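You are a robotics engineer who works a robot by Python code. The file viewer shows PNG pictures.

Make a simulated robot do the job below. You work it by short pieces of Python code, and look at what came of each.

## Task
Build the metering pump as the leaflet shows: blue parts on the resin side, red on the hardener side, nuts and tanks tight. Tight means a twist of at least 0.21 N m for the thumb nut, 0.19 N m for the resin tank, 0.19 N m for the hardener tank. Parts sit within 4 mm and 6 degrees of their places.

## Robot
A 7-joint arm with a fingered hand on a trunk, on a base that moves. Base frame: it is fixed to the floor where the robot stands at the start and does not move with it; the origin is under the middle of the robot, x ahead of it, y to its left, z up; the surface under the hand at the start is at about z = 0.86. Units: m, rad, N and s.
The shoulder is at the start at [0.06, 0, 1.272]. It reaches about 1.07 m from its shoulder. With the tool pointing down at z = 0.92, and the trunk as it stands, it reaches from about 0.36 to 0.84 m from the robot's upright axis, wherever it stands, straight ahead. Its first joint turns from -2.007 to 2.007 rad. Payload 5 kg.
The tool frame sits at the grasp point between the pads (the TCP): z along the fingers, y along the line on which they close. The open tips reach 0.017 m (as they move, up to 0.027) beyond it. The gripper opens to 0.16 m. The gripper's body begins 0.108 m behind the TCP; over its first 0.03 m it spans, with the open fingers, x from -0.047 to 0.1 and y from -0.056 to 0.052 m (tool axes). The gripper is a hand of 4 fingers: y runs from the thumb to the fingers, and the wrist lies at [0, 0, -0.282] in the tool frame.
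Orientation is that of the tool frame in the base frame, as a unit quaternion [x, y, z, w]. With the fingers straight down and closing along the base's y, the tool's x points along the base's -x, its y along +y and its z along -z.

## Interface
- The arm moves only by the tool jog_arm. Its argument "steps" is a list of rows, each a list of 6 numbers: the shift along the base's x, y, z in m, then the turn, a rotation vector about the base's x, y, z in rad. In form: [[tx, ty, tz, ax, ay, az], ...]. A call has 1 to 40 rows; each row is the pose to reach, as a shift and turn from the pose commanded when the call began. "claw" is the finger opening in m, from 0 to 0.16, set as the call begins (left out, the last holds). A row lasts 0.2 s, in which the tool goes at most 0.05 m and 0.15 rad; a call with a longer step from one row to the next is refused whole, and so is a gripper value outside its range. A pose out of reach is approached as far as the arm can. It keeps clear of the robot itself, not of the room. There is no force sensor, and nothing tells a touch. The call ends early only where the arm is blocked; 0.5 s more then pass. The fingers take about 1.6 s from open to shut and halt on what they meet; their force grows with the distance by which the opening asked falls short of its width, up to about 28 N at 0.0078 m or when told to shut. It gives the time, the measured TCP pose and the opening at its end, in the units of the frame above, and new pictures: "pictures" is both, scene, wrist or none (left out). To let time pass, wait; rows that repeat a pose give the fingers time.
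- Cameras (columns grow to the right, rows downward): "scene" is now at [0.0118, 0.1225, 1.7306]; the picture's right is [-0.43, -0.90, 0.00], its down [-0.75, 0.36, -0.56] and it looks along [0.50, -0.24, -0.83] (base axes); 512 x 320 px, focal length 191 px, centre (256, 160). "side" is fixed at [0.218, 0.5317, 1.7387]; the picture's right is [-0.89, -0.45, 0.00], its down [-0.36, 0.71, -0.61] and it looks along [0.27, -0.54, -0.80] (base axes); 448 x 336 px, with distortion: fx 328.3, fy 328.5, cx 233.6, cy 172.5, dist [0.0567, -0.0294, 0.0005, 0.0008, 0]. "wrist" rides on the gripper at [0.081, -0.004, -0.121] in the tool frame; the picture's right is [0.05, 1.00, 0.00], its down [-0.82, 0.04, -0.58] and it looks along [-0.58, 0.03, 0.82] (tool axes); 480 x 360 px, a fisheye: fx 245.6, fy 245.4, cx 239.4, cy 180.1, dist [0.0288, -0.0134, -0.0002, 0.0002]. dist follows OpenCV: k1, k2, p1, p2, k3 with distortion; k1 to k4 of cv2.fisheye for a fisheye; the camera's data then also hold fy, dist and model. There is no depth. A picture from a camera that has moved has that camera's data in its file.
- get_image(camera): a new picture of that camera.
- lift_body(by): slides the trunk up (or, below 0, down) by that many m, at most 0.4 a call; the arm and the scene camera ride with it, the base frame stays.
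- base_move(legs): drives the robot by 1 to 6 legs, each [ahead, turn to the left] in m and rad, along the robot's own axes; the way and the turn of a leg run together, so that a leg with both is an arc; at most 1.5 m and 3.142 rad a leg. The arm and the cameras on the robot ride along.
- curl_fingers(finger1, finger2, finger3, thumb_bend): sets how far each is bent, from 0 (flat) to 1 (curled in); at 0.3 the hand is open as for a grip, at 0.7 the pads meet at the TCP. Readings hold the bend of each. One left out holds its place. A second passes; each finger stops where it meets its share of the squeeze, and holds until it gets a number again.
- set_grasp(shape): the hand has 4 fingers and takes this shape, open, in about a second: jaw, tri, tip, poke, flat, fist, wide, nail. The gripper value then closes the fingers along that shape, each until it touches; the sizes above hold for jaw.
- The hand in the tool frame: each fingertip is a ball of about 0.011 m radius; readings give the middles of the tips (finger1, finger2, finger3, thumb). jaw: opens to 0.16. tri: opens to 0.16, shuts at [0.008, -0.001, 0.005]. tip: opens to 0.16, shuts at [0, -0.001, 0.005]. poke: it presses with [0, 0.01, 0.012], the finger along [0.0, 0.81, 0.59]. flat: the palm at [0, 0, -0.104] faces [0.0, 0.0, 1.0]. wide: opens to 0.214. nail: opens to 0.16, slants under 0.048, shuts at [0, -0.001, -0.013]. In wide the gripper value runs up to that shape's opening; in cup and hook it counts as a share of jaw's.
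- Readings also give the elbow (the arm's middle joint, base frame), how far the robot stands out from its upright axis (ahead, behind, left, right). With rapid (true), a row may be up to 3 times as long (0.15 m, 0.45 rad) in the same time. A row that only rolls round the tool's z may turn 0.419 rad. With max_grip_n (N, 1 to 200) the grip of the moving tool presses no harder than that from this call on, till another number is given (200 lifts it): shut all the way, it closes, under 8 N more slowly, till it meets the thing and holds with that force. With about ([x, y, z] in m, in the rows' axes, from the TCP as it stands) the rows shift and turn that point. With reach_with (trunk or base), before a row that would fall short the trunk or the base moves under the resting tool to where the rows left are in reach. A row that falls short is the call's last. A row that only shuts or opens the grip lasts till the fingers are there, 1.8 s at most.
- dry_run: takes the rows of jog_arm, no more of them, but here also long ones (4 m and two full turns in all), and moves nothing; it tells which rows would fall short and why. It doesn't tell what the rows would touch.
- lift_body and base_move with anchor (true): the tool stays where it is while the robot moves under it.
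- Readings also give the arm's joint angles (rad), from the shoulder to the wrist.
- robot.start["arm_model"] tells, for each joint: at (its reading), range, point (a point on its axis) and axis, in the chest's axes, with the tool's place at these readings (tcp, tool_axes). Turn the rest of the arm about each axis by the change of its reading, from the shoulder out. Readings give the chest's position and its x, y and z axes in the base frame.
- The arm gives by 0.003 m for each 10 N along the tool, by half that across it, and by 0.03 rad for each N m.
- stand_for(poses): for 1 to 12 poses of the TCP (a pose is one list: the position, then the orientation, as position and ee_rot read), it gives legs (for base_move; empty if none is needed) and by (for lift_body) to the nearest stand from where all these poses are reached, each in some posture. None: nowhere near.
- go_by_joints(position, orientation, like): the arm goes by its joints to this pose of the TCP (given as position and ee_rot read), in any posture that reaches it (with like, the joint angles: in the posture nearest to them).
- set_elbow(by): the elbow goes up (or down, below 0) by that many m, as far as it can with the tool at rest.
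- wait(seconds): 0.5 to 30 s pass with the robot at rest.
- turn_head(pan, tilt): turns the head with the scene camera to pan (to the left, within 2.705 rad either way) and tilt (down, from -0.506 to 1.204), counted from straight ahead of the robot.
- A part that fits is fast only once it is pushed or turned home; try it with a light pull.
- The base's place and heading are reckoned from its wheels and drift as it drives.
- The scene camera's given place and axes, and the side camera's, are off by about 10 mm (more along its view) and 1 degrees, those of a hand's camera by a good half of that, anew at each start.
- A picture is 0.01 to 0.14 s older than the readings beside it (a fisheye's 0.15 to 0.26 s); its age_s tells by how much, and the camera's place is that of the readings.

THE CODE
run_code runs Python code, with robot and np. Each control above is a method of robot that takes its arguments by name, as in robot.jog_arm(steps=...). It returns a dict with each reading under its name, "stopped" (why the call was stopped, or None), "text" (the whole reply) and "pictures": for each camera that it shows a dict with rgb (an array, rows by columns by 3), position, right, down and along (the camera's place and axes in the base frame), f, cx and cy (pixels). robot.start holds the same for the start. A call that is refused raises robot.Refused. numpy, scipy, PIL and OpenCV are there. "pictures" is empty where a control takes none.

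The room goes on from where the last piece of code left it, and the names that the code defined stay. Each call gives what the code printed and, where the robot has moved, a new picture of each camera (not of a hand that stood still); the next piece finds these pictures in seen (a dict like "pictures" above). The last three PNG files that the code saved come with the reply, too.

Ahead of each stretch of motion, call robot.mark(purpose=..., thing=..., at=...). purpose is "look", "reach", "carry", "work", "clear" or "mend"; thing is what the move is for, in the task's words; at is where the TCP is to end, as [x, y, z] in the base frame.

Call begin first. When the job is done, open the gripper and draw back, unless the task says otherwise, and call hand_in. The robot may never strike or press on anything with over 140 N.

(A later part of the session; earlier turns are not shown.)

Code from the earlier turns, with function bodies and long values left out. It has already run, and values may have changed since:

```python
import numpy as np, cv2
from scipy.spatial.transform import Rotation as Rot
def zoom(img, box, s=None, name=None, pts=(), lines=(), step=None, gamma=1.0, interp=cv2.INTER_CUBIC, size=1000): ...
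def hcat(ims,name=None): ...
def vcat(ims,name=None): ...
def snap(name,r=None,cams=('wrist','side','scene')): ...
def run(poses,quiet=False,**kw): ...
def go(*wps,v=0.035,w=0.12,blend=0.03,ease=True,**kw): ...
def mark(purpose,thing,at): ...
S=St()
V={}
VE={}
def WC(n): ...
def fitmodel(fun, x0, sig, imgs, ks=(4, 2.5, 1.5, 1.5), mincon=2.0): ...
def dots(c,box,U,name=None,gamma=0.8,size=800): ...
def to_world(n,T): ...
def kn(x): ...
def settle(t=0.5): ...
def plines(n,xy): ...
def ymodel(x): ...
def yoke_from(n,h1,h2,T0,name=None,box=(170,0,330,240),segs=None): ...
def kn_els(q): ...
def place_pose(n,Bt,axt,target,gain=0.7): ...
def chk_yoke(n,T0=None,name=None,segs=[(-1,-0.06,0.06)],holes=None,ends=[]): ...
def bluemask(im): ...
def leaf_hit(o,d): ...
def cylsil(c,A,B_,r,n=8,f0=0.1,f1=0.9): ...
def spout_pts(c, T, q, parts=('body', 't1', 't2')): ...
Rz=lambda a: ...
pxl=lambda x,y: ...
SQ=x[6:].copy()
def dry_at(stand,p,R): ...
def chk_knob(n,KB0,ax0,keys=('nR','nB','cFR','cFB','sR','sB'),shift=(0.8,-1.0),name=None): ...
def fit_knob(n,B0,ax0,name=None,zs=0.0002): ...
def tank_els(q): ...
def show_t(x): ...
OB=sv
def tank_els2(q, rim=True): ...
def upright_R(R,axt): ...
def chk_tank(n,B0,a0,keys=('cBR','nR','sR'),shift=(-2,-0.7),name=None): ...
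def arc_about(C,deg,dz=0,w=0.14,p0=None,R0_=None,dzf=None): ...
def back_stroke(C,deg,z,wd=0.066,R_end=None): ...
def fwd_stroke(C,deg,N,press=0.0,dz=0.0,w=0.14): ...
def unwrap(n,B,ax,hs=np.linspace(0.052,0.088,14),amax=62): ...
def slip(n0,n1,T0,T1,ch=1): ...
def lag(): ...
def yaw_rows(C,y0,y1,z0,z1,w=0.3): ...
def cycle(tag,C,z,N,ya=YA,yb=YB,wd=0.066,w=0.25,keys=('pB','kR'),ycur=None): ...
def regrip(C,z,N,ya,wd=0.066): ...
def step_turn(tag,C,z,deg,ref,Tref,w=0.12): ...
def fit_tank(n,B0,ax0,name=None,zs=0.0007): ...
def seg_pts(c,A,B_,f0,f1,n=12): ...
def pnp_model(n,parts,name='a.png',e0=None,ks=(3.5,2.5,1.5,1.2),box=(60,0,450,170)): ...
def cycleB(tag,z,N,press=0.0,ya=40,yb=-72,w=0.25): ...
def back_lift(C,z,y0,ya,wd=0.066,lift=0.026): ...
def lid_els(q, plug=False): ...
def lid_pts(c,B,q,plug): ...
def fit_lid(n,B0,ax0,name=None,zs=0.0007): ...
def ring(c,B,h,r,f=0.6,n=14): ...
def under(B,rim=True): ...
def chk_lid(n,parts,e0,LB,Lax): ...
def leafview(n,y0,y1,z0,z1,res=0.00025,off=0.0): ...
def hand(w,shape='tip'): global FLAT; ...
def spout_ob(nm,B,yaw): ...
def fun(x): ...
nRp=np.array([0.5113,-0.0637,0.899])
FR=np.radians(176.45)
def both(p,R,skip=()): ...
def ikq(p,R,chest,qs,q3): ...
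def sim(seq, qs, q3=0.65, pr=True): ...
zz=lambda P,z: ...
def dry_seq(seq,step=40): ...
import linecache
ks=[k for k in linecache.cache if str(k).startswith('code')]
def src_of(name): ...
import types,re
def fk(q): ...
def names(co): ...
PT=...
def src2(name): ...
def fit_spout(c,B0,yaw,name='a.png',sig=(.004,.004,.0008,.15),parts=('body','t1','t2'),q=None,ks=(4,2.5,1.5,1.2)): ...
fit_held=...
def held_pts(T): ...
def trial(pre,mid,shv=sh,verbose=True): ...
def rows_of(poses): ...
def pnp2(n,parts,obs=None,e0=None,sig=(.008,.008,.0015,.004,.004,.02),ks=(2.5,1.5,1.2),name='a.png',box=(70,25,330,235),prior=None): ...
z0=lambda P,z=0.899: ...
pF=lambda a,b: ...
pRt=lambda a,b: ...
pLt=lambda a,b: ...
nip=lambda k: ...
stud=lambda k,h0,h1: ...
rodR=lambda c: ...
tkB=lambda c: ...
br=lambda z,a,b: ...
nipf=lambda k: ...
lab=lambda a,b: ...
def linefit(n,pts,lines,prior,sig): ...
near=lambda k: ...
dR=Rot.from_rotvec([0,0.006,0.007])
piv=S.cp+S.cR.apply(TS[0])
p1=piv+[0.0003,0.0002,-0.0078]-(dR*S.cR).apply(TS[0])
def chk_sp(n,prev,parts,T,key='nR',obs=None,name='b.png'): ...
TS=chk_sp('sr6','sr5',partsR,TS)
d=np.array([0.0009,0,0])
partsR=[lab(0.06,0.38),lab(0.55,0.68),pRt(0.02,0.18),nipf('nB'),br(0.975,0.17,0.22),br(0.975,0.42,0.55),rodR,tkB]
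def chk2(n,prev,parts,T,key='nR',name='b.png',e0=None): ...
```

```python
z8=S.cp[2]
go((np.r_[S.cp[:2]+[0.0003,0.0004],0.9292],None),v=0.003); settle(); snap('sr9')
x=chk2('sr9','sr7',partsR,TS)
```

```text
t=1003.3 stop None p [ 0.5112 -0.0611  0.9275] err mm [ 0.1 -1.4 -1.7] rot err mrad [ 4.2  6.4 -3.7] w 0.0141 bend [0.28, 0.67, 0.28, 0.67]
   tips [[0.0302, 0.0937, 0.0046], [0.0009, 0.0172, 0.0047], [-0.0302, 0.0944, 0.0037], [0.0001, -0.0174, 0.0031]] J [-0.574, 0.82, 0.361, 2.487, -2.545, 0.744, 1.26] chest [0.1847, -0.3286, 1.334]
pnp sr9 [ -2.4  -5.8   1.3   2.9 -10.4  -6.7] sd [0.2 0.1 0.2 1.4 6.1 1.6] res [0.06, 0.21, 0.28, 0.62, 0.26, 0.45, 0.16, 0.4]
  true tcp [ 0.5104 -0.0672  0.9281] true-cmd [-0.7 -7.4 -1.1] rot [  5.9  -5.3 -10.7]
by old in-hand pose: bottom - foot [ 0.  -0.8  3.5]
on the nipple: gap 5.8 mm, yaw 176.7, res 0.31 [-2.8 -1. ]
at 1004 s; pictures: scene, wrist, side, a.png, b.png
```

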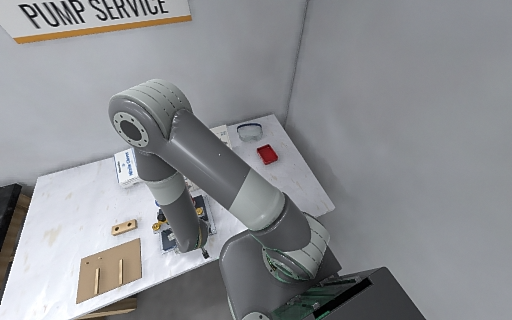

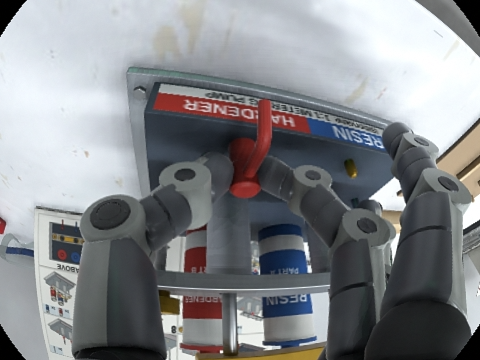

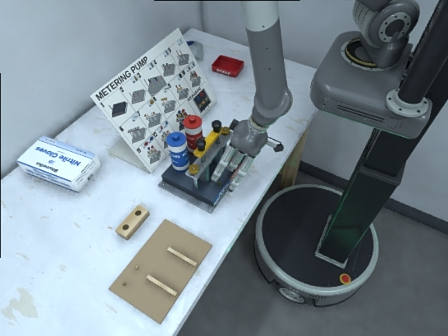

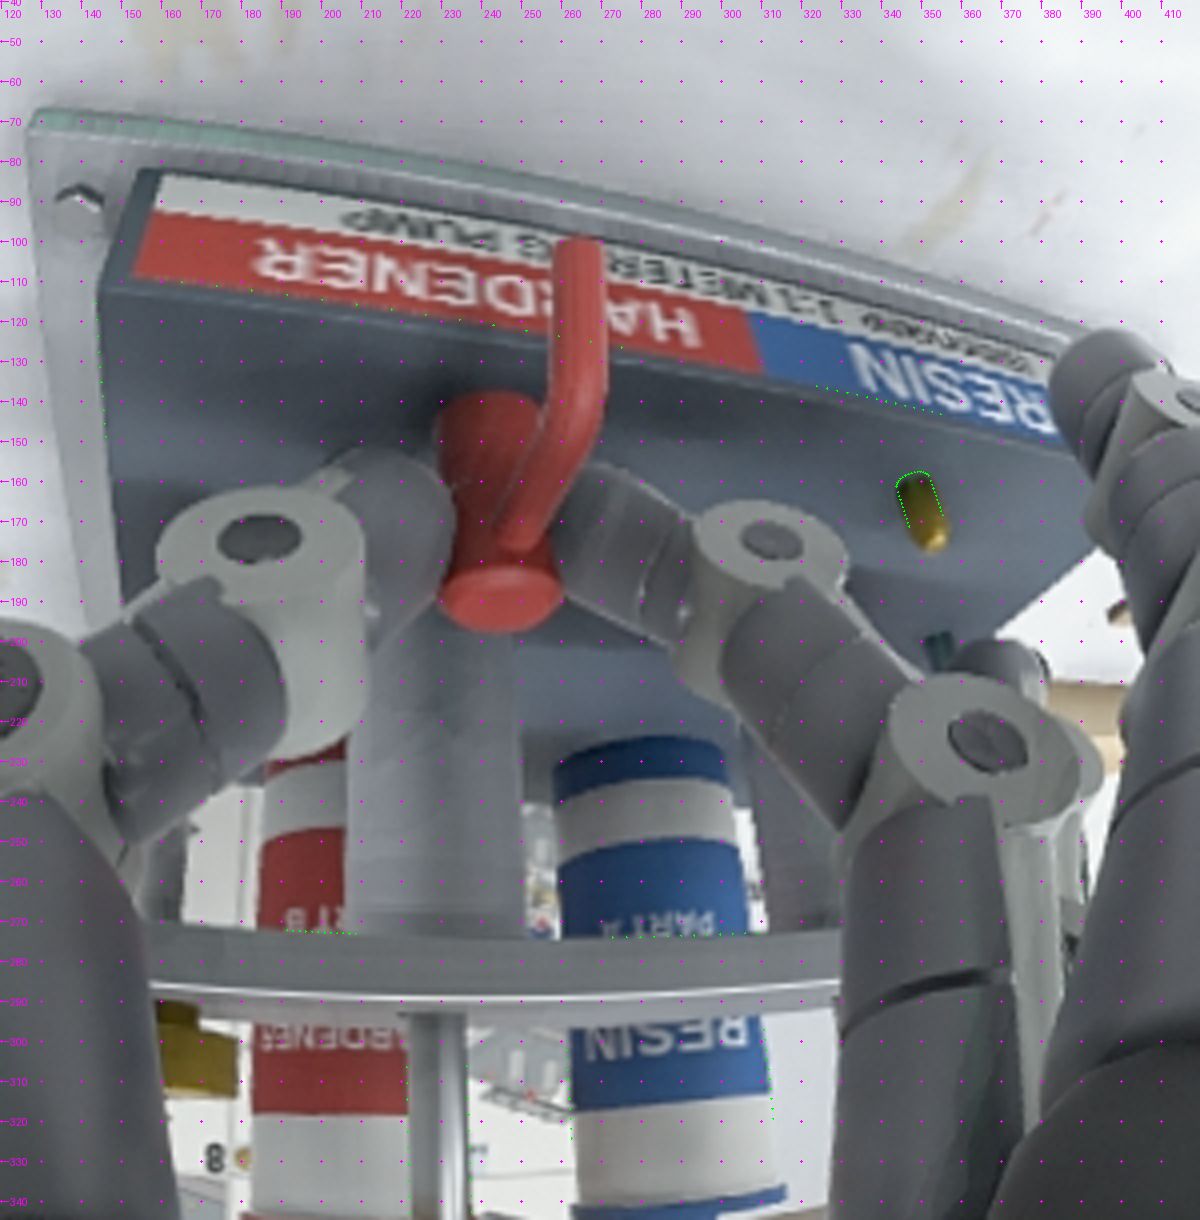

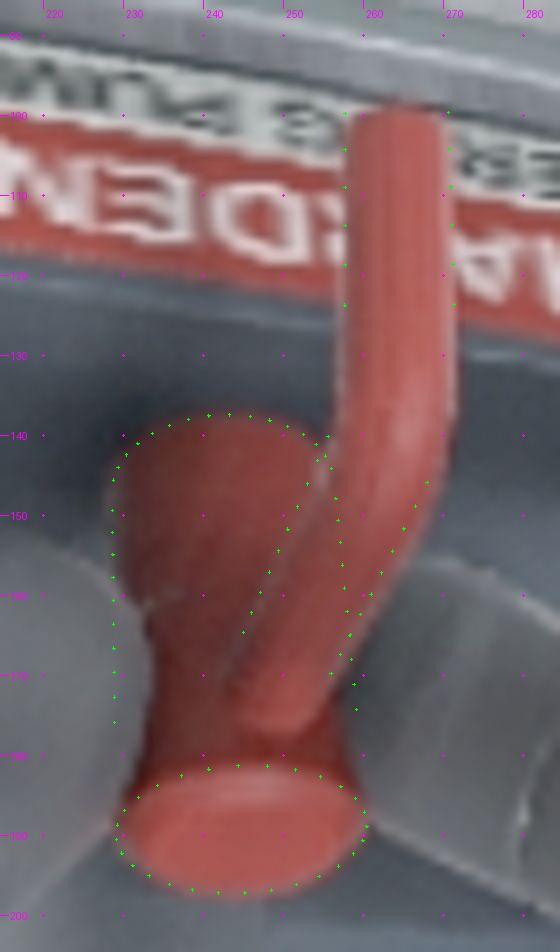

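```python
for n in ('sr7','sr8','sr9'):
    c=WC(n); out=[]
    for part in ('bot','top'):
        fun=lambda x:[spout_pts(c,(z0(PT['nR'],0.899+x[0])+[0,x[1],0],Rz(FR)),SQ,(part,))]
        x,sdv,tg,res=fitmodel(fun,[0.002,-0.0005],[.003,.001],[c.rgb],ks=(3,2,1.5,1.2)); out.append((x*1000).round(1))
    print(n,out)
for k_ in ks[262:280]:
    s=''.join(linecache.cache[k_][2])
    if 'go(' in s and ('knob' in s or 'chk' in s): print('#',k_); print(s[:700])
```

```text
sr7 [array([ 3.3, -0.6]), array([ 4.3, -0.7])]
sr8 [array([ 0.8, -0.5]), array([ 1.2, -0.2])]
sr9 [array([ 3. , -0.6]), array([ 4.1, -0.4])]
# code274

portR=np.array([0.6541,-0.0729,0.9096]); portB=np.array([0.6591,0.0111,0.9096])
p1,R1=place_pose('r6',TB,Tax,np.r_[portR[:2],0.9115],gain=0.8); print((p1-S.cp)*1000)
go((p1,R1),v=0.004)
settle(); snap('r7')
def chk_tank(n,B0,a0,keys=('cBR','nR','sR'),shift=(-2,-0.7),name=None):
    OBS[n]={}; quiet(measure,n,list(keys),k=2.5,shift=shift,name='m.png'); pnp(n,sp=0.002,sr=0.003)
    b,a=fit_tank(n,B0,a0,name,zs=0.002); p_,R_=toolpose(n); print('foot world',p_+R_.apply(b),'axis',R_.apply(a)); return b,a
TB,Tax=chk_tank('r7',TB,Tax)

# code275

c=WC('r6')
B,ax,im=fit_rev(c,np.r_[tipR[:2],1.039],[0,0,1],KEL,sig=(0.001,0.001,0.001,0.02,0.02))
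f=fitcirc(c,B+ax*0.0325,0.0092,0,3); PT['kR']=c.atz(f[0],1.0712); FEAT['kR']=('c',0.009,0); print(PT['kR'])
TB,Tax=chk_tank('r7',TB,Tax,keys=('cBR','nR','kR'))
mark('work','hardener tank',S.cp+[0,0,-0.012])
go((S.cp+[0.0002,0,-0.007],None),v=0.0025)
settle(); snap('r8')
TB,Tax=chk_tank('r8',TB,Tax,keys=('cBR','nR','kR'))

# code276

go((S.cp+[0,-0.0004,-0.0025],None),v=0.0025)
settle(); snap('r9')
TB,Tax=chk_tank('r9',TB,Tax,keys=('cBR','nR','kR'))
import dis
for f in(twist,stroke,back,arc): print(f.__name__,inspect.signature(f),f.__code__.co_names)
at 1004 s; pictures: none, as the robot has not moved
```

```python
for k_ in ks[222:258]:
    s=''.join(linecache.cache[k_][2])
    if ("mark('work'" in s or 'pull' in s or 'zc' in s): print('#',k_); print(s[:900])
for n in V:
    if re.match(r'^k',n):
        v=V[n]; print(n,'cmd z %.4f'%v['cp'][2],'err z %.1f'%((v['p'][2]-v['cp'][2])*1000),'w',v['r'].get('width'))
```

```text
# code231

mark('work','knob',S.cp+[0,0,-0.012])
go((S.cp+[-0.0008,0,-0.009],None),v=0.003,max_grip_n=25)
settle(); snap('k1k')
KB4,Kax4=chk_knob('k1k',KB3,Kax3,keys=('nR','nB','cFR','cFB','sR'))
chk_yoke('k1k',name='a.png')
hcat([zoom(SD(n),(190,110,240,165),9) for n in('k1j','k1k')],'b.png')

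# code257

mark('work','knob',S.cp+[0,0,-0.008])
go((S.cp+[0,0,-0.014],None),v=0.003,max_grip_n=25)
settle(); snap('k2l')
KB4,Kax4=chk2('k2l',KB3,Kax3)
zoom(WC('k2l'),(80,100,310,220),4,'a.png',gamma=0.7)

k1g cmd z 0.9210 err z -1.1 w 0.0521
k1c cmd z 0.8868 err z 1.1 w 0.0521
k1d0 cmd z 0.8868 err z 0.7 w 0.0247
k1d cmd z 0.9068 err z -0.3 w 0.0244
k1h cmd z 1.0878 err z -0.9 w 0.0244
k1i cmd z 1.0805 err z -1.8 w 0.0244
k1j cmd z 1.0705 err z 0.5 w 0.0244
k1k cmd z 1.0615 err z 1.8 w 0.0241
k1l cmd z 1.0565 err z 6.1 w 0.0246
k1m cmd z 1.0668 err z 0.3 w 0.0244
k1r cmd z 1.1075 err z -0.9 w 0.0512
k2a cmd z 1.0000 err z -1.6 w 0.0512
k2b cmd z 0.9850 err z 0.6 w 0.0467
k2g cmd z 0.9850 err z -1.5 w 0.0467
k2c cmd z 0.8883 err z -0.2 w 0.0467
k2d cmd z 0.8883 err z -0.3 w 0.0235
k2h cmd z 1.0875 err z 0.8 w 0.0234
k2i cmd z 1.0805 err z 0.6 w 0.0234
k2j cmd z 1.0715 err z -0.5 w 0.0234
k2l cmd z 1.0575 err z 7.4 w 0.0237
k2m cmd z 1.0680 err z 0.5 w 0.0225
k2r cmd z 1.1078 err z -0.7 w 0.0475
at 1004 s; pictures: none, as the robot has not moved
```

```python
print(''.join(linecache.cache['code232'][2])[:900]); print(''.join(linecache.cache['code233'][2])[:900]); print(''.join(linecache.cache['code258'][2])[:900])
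_,c0,RL,hL=OB['leaflet']
# rank the stored wrist views by resolution on the step-12 cell
cell=c0+RL[:,1]*0.03+RL[:,2]*(-0.105); L=[]
for n in V:
    if 'wrist' not in V[n]['pics']: continue
    try:
        c=WC(n); u=c.proj(np.array([cell,cell+RL[:,1]*0.01,cell+RL[:,2]*0.01]))
        if 30<u[0,0]<450 and 30<u[0,1]<330 and (c.pos-cell)@RL[:,0]<0: L.append((abs(np.cross(u[1]-u[0],u[2]-u[0])),n,u[0].round()))
    except Exception as e: pass
L.sort(key=lambda t:-t[0]); print([(round(a),n,u.tolist()) for a,n,u in L[:25]])
```

```text
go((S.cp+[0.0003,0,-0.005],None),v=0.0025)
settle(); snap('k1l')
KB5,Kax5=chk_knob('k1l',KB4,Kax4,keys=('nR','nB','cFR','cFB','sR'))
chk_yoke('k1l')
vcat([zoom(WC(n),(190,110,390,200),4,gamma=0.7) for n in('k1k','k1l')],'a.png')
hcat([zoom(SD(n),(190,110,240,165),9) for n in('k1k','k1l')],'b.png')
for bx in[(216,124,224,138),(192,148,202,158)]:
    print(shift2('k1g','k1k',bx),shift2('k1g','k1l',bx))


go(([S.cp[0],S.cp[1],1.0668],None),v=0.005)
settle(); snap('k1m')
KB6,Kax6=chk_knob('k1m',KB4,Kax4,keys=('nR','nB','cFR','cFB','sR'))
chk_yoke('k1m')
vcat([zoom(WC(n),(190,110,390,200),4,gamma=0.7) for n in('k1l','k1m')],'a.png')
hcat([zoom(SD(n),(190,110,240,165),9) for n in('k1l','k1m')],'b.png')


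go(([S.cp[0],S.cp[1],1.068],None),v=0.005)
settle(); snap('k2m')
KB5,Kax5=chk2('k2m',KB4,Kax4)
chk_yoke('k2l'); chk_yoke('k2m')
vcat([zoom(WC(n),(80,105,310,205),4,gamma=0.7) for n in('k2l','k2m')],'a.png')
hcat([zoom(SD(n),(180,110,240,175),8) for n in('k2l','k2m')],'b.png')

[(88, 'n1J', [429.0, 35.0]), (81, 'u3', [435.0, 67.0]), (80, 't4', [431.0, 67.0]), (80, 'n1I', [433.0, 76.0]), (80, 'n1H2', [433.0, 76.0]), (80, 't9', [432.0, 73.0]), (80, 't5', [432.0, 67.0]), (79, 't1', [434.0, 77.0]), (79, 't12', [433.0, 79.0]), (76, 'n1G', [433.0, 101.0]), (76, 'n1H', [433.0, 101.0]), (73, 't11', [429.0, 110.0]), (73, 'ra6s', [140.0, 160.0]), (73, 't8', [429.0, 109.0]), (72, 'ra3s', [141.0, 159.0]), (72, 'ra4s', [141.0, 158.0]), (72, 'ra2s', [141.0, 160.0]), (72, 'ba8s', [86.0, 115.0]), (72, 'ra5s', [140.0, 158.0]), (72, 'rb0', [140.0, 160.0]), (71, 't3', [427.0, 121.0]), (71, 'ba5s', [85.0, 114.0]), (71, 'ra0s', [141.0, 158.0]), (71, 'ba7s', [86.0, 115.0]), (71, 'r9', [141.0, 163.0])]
at 1004 s; pictures: none, as the robot has not moved
```

```python
vcat([hcat([leafview(n,0.22,-0.22,-0.03,-0.16,0.0004)]) for n in('ra6s','rb0','r9','lb7')],'a.png')
vcat([hcat([leafview(n,0.22,-0.22,0.06,-0.06,0.0004)]) for n in('lb7','lr10','r6')],'b.png')
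```

```text
at 1004 s; pictures: a.png, b.png
```

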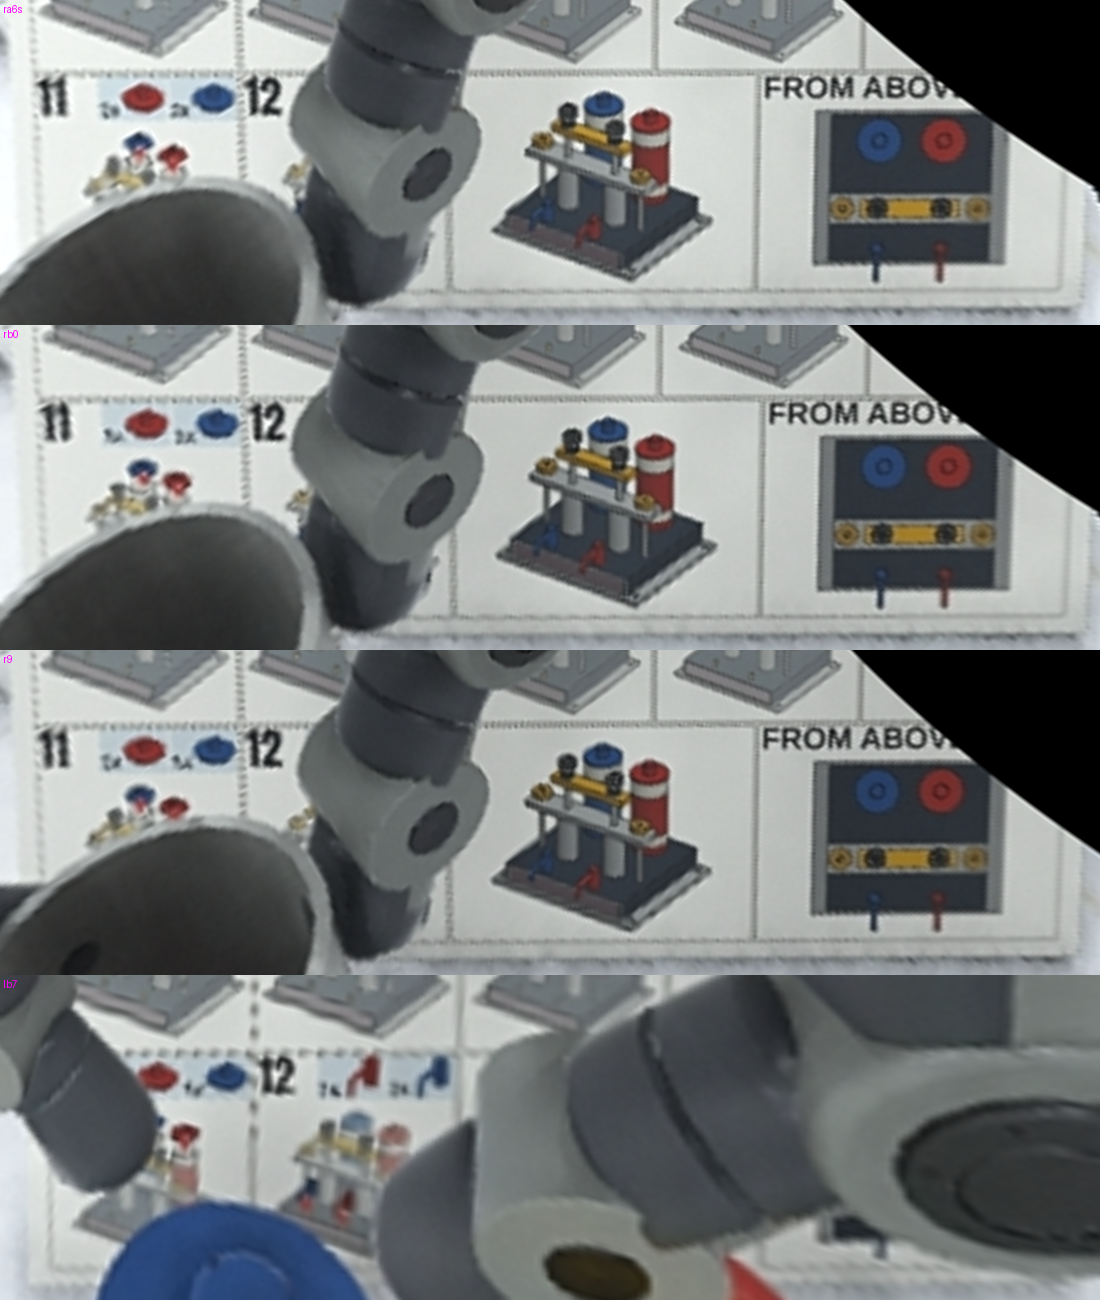

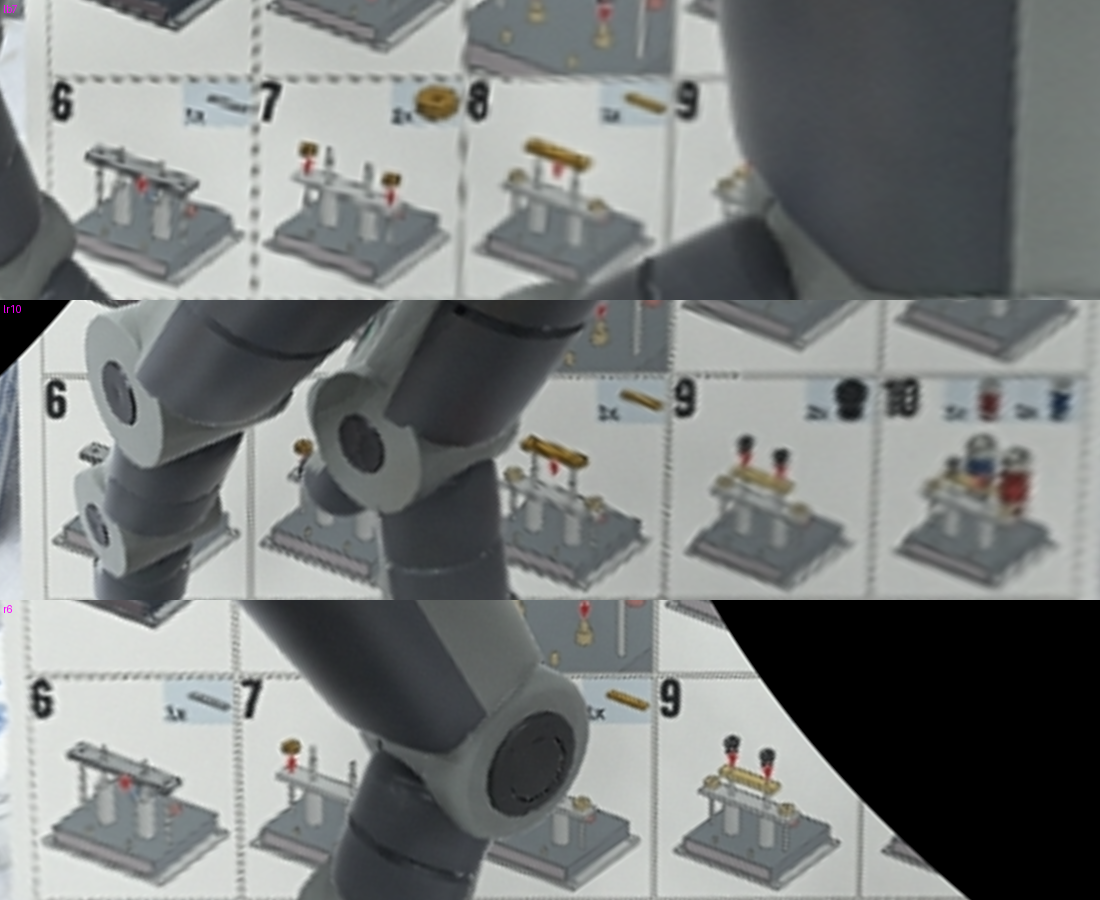

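```python
go((S.cp+[0.0004,0.0007,-0.002],None),(np.r_[S.cp[:2]+[0.0006,0.0008],0.9142],None),v=0.003,blend=0.001); settle(); snap('sr10')
def gap(n,key='nR'):
    c=WC(n); out=[]
    for part in ('bot','top'):
        fun=lambda x:[spout_pts(c,(z0(PT[key],0.899+x[0])+[0,x[1],0],Rz(FR)),SQ,(part,))]
        x,sdv,tg,res=fitmodel(fun,[0.001,-0.0003],[.003,.001],[c.rgb],ks=(3,2,1.5,1.2)); out.append((x*1000).round(1))
    print(n,'gap,side by bottom / top',out)
x=chk2('sr10','sr8',partsR,TS); gap('sr10')
hcat([zoom(WC(n),(215,90,285,210),8,gamma=0.6,step=10) for n in('sr8','sr10')],'b.png')
```

```text
t=1005.6 stop None p [ 0.5103 -0.061   0.923 ] err mm [-1.4 -2.1  8.8] rot err mrad [ 9.7 -3.4 -7.1] w 0.0168 bend [0.28, 0.68, 0.28, 0.67]
   tips [[0.0302, 0.0937, 0.0046], [0.0009, 0.0172, 0.0047], [-0.0302, 0.0944, 0.0037], [-0.0001, -0.016, 0.0017]] J [-0.572, 0.845, 0.363, 2.48, -2.569, 0.773, 1.267] chest [0.1841, -0.3313, 1.3344]
pnp sr10 [-1.6 -5.9  0.1  1.6 -9.1 -5.7] sd [0.2 0.1 0.1 1.4 3.4 1.6] res [0.11, 0.18, 0.35, 0.51, 0.35, 0.14, 0.27, 0.33]
  true tcp [ 0.51   -0.0673  0.9237] true-cmd [-1.7 -8.4  9.5] rot [ 10.3 -13.  -13.6]
by old in-hand pose: bottom - foot [-0.1 -0.8 -0.9]
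on the nipple: gap 1.9 mm, yaw 176.3, res 0.48 [-1.1 -0.3]
sr10 gap,side by bottom / top [array([ 0.9, -0.4]), array([ 1.1, -0. ])]
at 1006 s; pictures: scene, wrist, side, a.png, b.png
```

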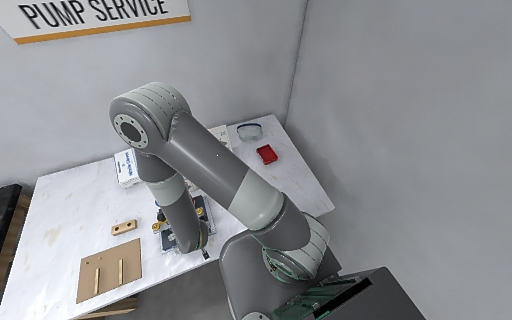

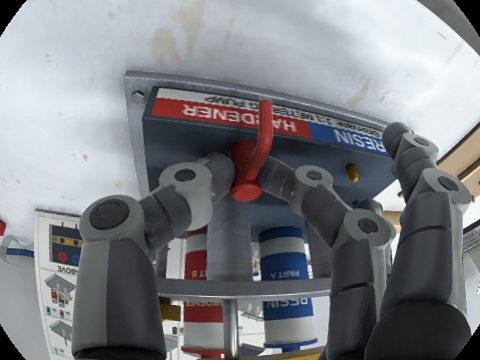

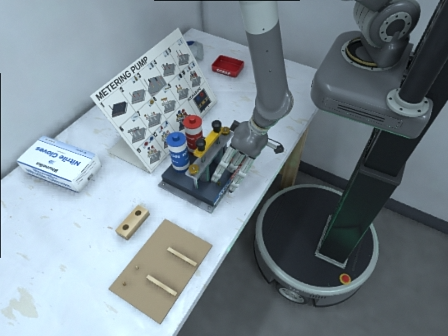

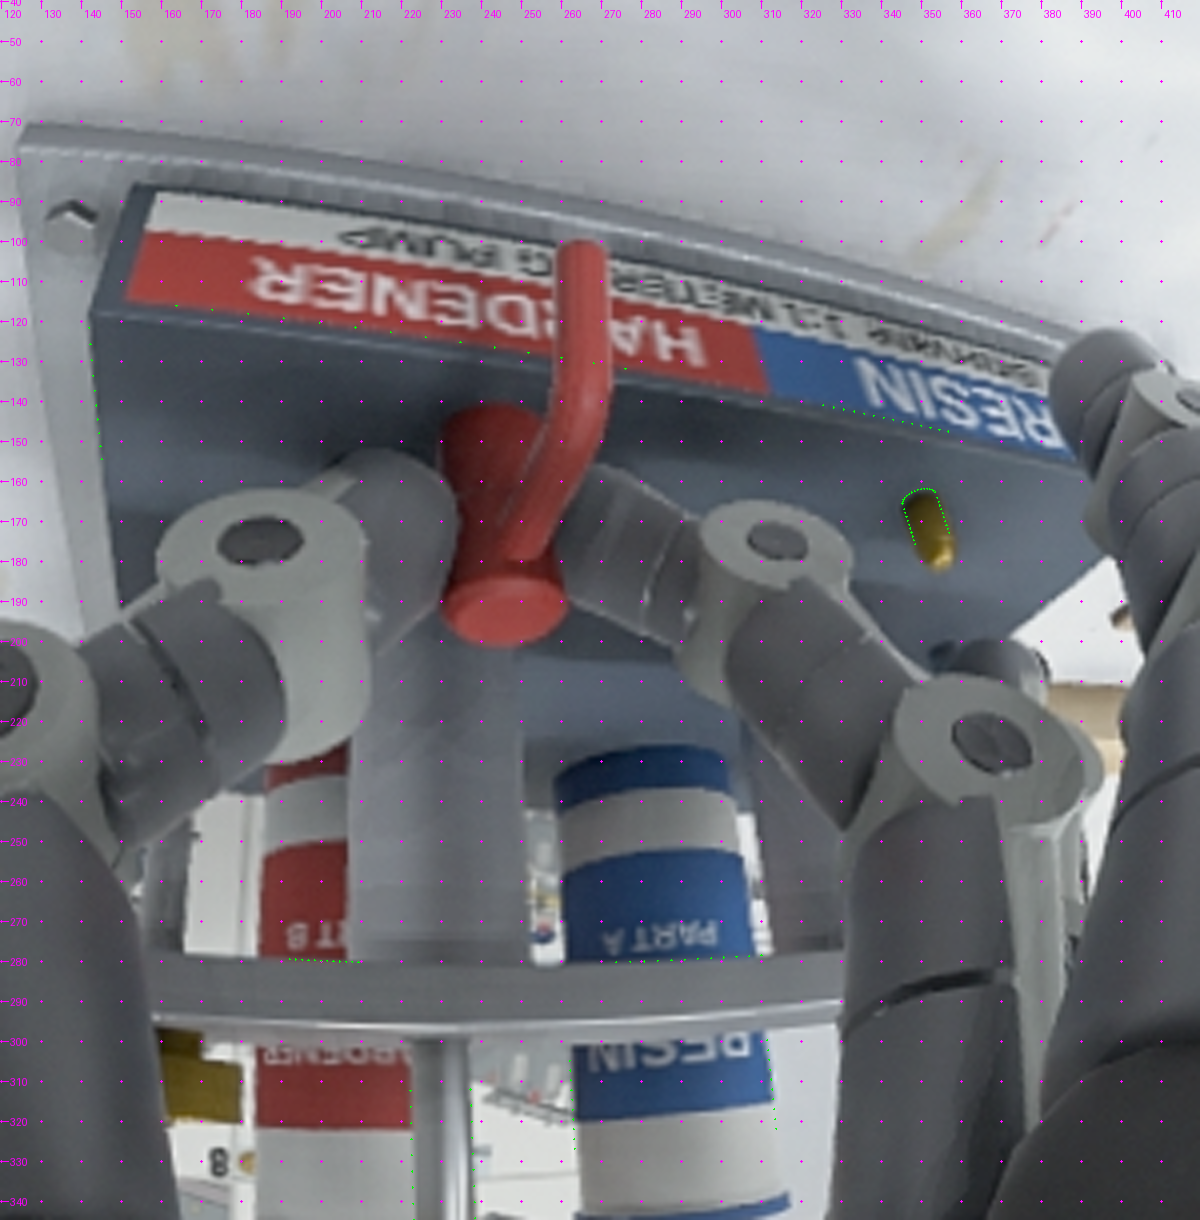

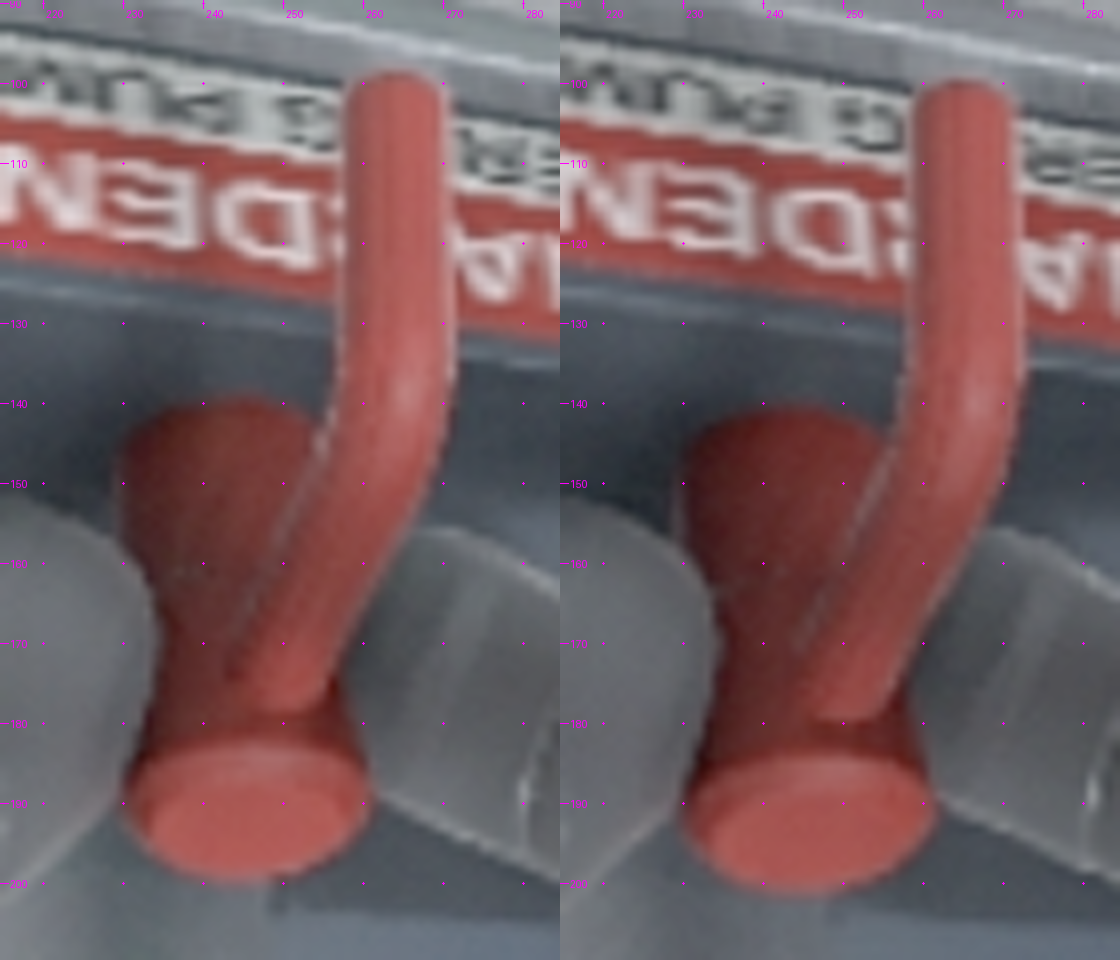

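```python
go((np.r_[S.cp[:2]+[-0.0004,-0.0003],0.9296],None),v=0.004); settle(); snap('sr11')
x=chk2('sr11','sr9',partsR,TS); gap('sr11')
hcat([zoom(WC(n),(215,90,285,210),8,gamma=0.6,step=10) for n in('sr10','sr11')],'b.png')
```

```text
t=1007.7 stop None p [ 0.5117 -0.0602  0.9285] err mm [ 0.4 -1.  -1.1] rot err mrad [ 2.6  6.3 -6. ] w 0.0155 bend [0.28, 0.67, 0.28, 0.67]
   tips [[0.0302, 0.0937, 0.0046], [0.0009, 0.0172, 0.0047], [-0.0302, 0.0944, 0.0037], [0.0001, -0.0175, 0.0031]] J [-0.569, 0.819, 0.368, 2.485, -2.534, 0.744, 1.248] chest [0.1854, -0.3308, 1.3343]
pnp sr11 [ -2.5  -5.4   1.9   4.2 -12.1  -7.2] sd [0.2 0.1 0.2 1.5 3.9 1.6] res [0.09, 0.21, 0.45, 0.62, 0.41, 0.4, 0.2, 0.38]
  true tcp [ 0.5103 -0.0666  0.929 ] true-cmd [-1.  -7.4 -0.6] rot [  4.3  -4.5 -11.8]
by old in-hand pose: bottom - foot [-0.1 -0.3  4.4]
on the nipple: gap 7.3 mm, yaw 176.7, res 0.35 [-3.3 -0.6]
sr11 gap,side by bottom / top [array([ 4.1, -0.4]), array([2.7, 0.2])]
at 1008 s; pictures: scene, wrist, side, a.png, b.png
```

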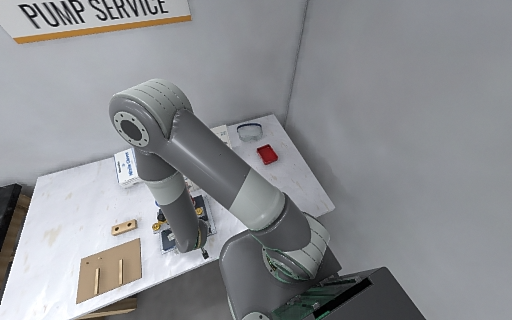

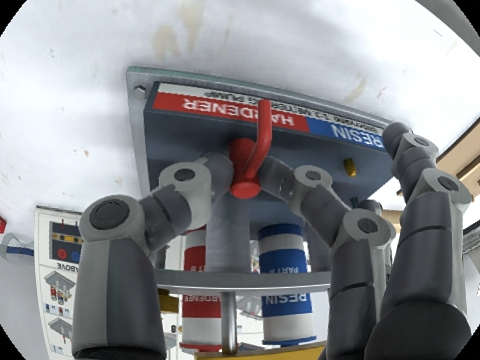

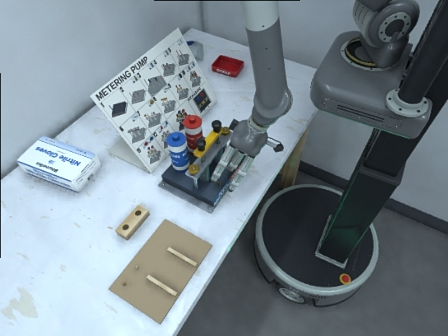

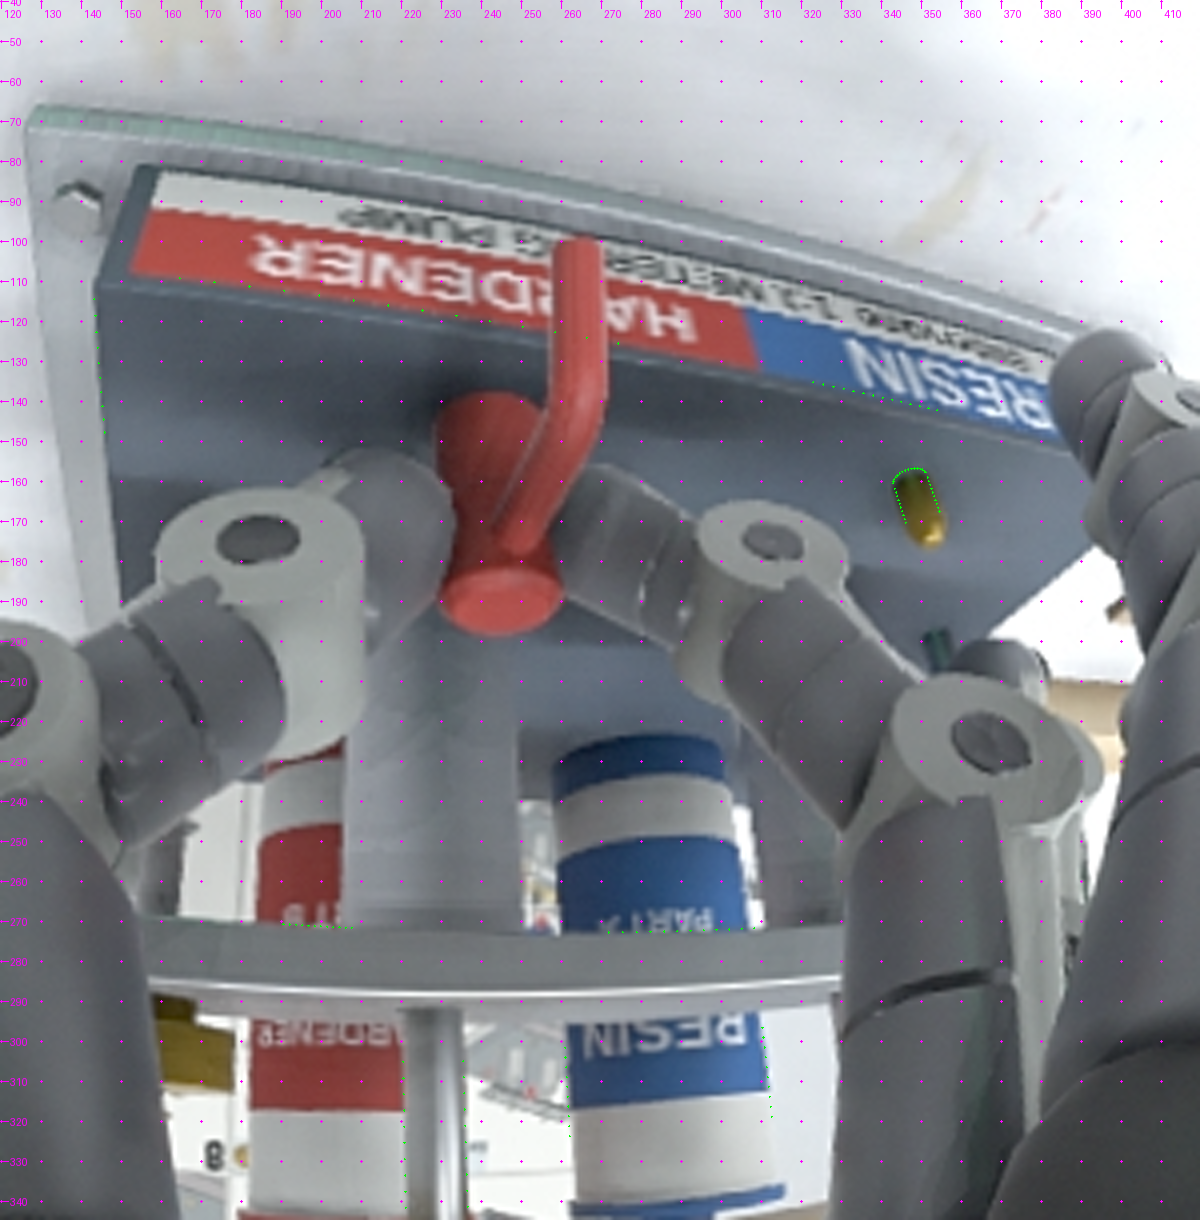

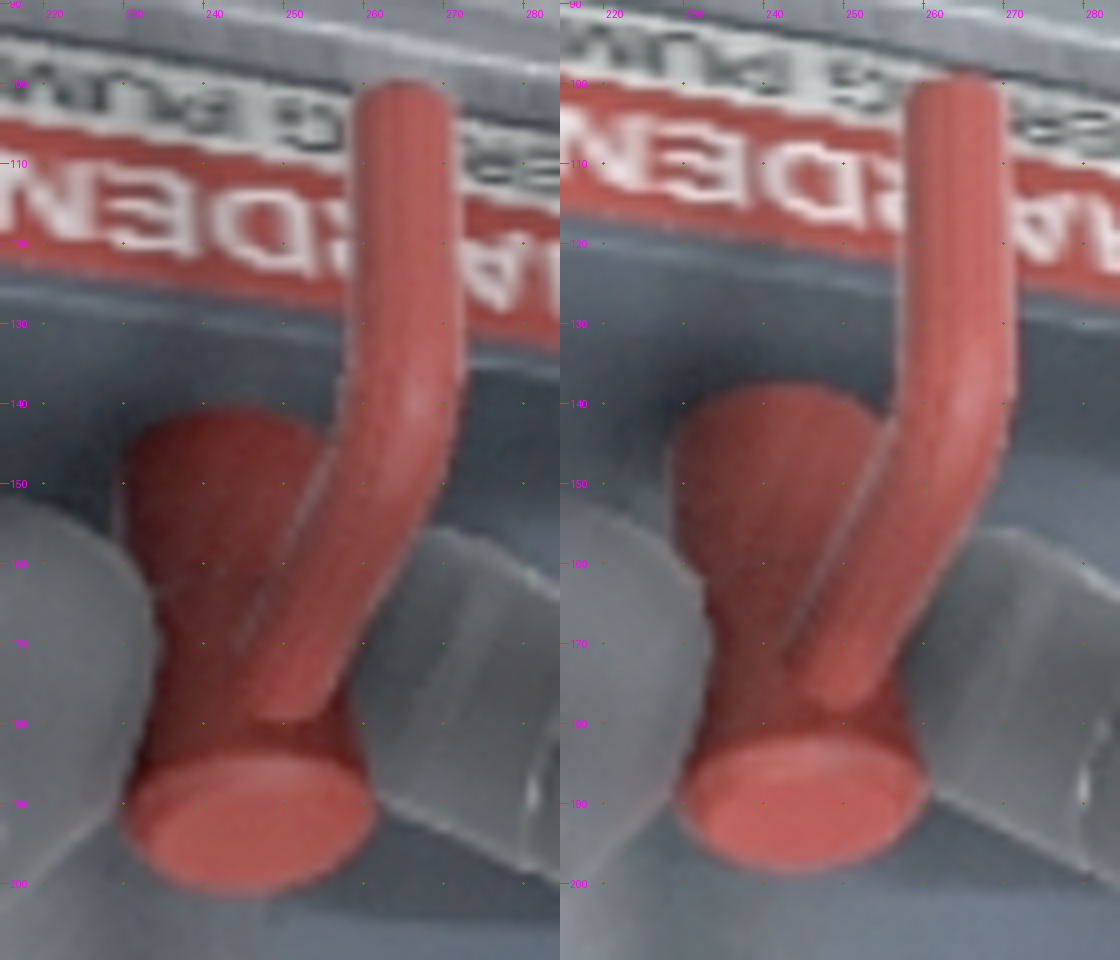

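```python
go((np.r_[S.cp[:2]+[0.0004,0.0003],0.9165],None),v=0.004); snap('sr12',cams=('wrist',))
go((np.r_[S.cp[:2]+[-0.0003,-0.0003],0.9245],None),v=0.004)
mark('clear','red spout',S.cp+[-0.008,0.004,0.045])
run([(S.cp,S.cR)],claw=0.031); snap('sr13',cams=('wrist',))
go((S.cp+[-0.001,0,0.02],None),(S.cp+[-0.006,0.004,0.042],None),v=0.012,blend=0.01); settle(); snap('sr14')
spout_ob('sRi',nRp,FR)
hcat([zoom(WC(n),(205,45,295,210),6,gamma=0.6,step=0) for n in('sr13','sr14')],'b.png')
```

```text
t=1009.4 stop None p [ 0.5099 -0.0621  0.9229] err mm [-1.8 -3.2  6.4] rot err mrad [ 3.4  0.5 -8.2] w 0.0159 bend [0.28, 0.68, 0.28, 0.67]
   tips [[0.0302, 0.0937, 0.0046], [0.0009, 0.0172, 0.0047], [-0.0302, 0.0944, 0.0037], [0.0001, -0.0163, 0.0029]] J [-0.567, 0.843, 0.37, 2.48, -2.56, 0.77, 1.257] chest [0.184, -0.3306, 1.3346]
t=1010.6 stop None p [ 0.5115 -0.0601  0.9254] err mm [ 0.1 -0.9  0.9] rot err mrad [ 6.8  2.7 -5.4] w 0.0156 bend [0.28, 0.68, 0.28, 0.67]
   tips [[0.0302, 0.0937, 0.0046], [0.0009, 0.0172, 0.0047], [-0.0302, 0.0944, 0.0037], [-0.0001, -0.0166, 0.0033]] J [-0.565, 0.834, 0.372, 2.484, -2.548, 0.763, 1.251] chest [0.184, -0.3298, 1.3339]
t=1012.1 stop None p [ 0.5103 -0.0604  0.9237] err mm [-1.1 -1.2 -0.8] rot err mrad [ 6.8  2.7 -5.4] w 0.0303 bend [0.04, 0.62, 0.03, 0.62]
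   tips [[0.03, 0.1218, -0.0116], [0.0002, 0.0259, 0.0068], [-0.0291, 0.1233, -0.0138], [0.0003, -0.0278, 0.0038]] J [-0.565, 0.84, 0.37, 2.48, -2.553, 0.763, 1.251] chest [0.1843, -0.3295, 1.3341]
t=1013.8 stop None p [ 0.5059 -0.0574  0.9657] err mm [ 0.5 -2.2 -0.8] rot err mrad [ 6.8  2.7 -5.4] w 0.0303 bend [0.03, 0.62, 0.01, 0.62]
   tips [[0.0299, 0.1209, -0.0121], [0.0002, 0.0259, 0.0068], [-0.0304, 0.1252, -0.0156], [0.0003, -0.0278, 0.0038]] J [-0.583, 0.688, 0.393, 2.527, -2.396, 0.665, 1.203] chest [0.1843, -0.3296, 1.3344]
at 1014 s; pictures: scene, wrist, side, b.png
```

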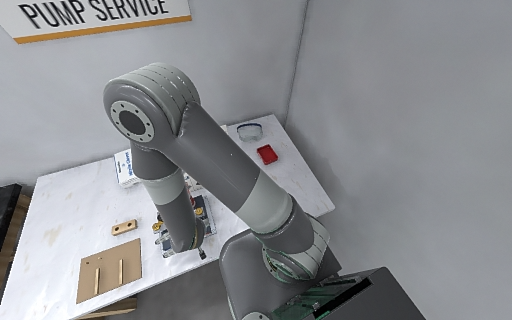

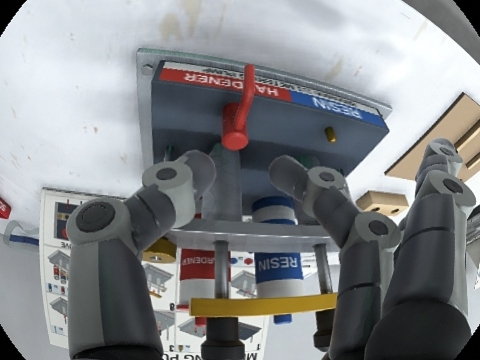

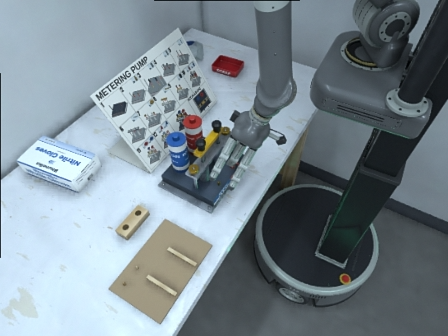

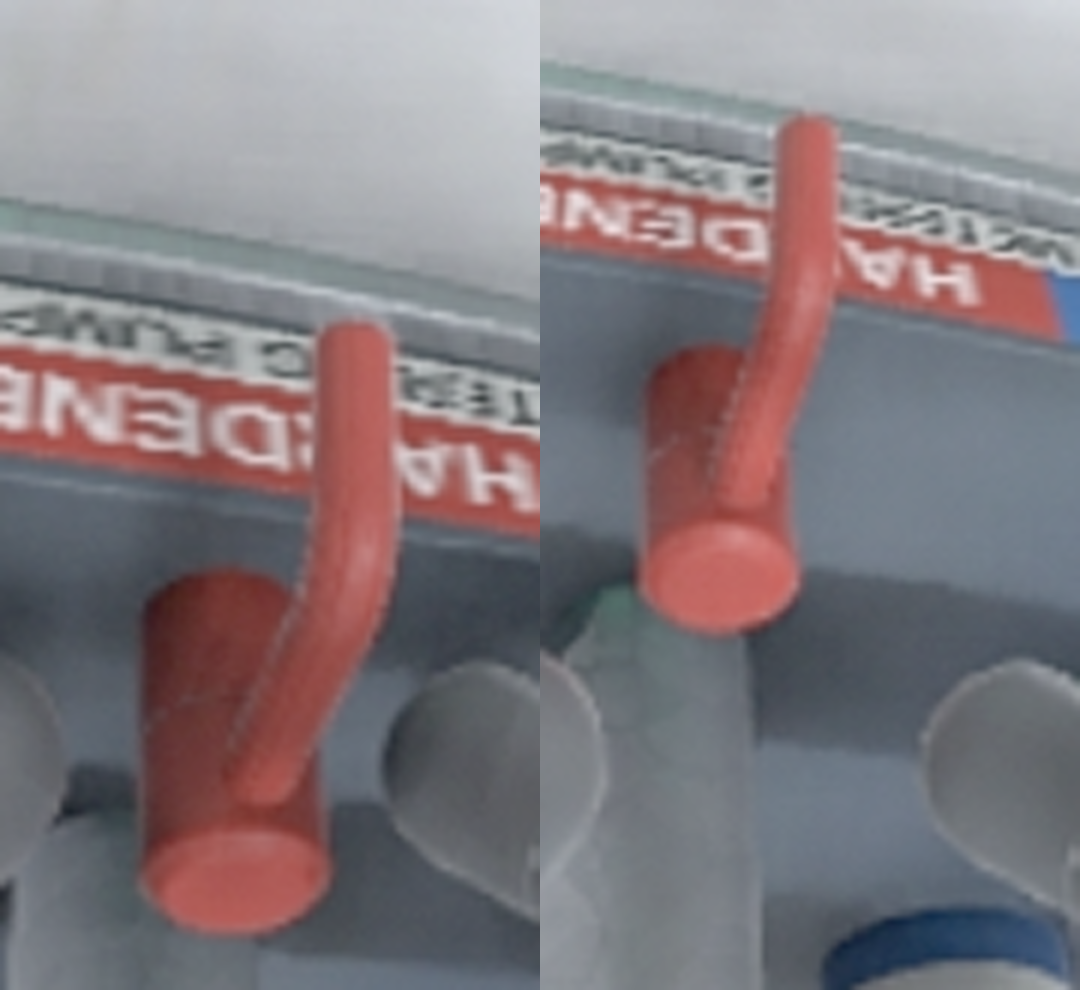

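```python
pnp2('sr13',partsR,e0=VE['sr8'],prior=VE['sr8'],sig=(.0015,.0015,.001,.004,.004,.004),name=None)
partsH=[lab(0.06,0.38),lab(0.55,0.95),pRt(0.02,0.35),pLt(0.02,0.2),nipf('nB'),br(0.975,0.19,0.23),br(0.975,0.42,0.55),rodR,tkB]
pnp2('sr14',partsH,e0=VE['sr5'],prior=VE['sr5'],sig=(.0015,.0015,.001,.004,.004,.004),name='a.png',box=(120,30,420,345))
def joint_sp(views,key,name='b.png'):
    cs_=[WC(n) for n in views]
    def fun(x):
        q=SQ.copy(); q[0]=x[6]; q[1]=x[7]
        return [spout_pts(c,(z0(PT[key])+x[:3],Rot.from_rotvec([x[4],x[5],0]).as_matrix()@Rz(x[3])),q) for c in cs_]
    x,sdv,tg,res=fitmodel(fun,[0,0,0.0005,FR,0,0,SQ[0],SQ[1]],[.001,.001,.002,.05,.03,.03,.0005,.001],[c.rgb for c in cs_],ks=(3,2,1.5,1.2))
    print('offset mm',(x[:3]*1000).round(1),'yaw %.1f'%np.degrees(x[3]),'tilt deg',np.degrees(x[4:6]).round(1),'r,h',(x[6:]*1000).round(1),'sd',(sdv*1000).round(1),'res %.2f'%res)
    hcat([dots(c,(U[:,0].min()-10,U[:,1].min()-14,U[:,0].max()+10,U[:,1].max()+8),U,gamma=0.6,size=800) for c,(U,_) in zip(cs_,fun(x))],name)
    return x
x=joint_sp(['sr13','sr14'],'nR')
```

```text
pnp sr13 [ -1.8  -4.7   1.    3.9 -11.9  -5.4] sd [0.2 0.1 0.2 1.3 5.4 1.5] res [0.09, 0.29, 0.28, 0.67, 0.19, 0.12, 0.18, 0.4]
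  true tcp [ 0.511  -0.0664  0.9238] true-cmd [-0.4 -7.1 -0.7] rot [  6.5  -7.4 -10.4]
pnp sr14 [-0.3 -5.4  0.6  0.3 -1.5 -4.5] sd [0.3 0.2 0.2 1.9 4.1 1.8] res [0.33, 1.06, 0.77, 0.72, 0.46, 0.21, 0.45, 0.33, 0.45]
  true tcp [ 0.5052 -0.0629  0.9669] true-cmd [-0.2 -7.7  0.4] rot [  4.1   3.6 -11. ]
offset mm [ 0.9 -0.   0.5] yaw 176.3 tilt deg [0.2 0.3] r,h [ 8.9 31.2] sd [0.3 0.1 0.3 2.9 3.9 8.  0.1 0.2] res 0.32
at 1014 s; pictures: a.png, b.png
```

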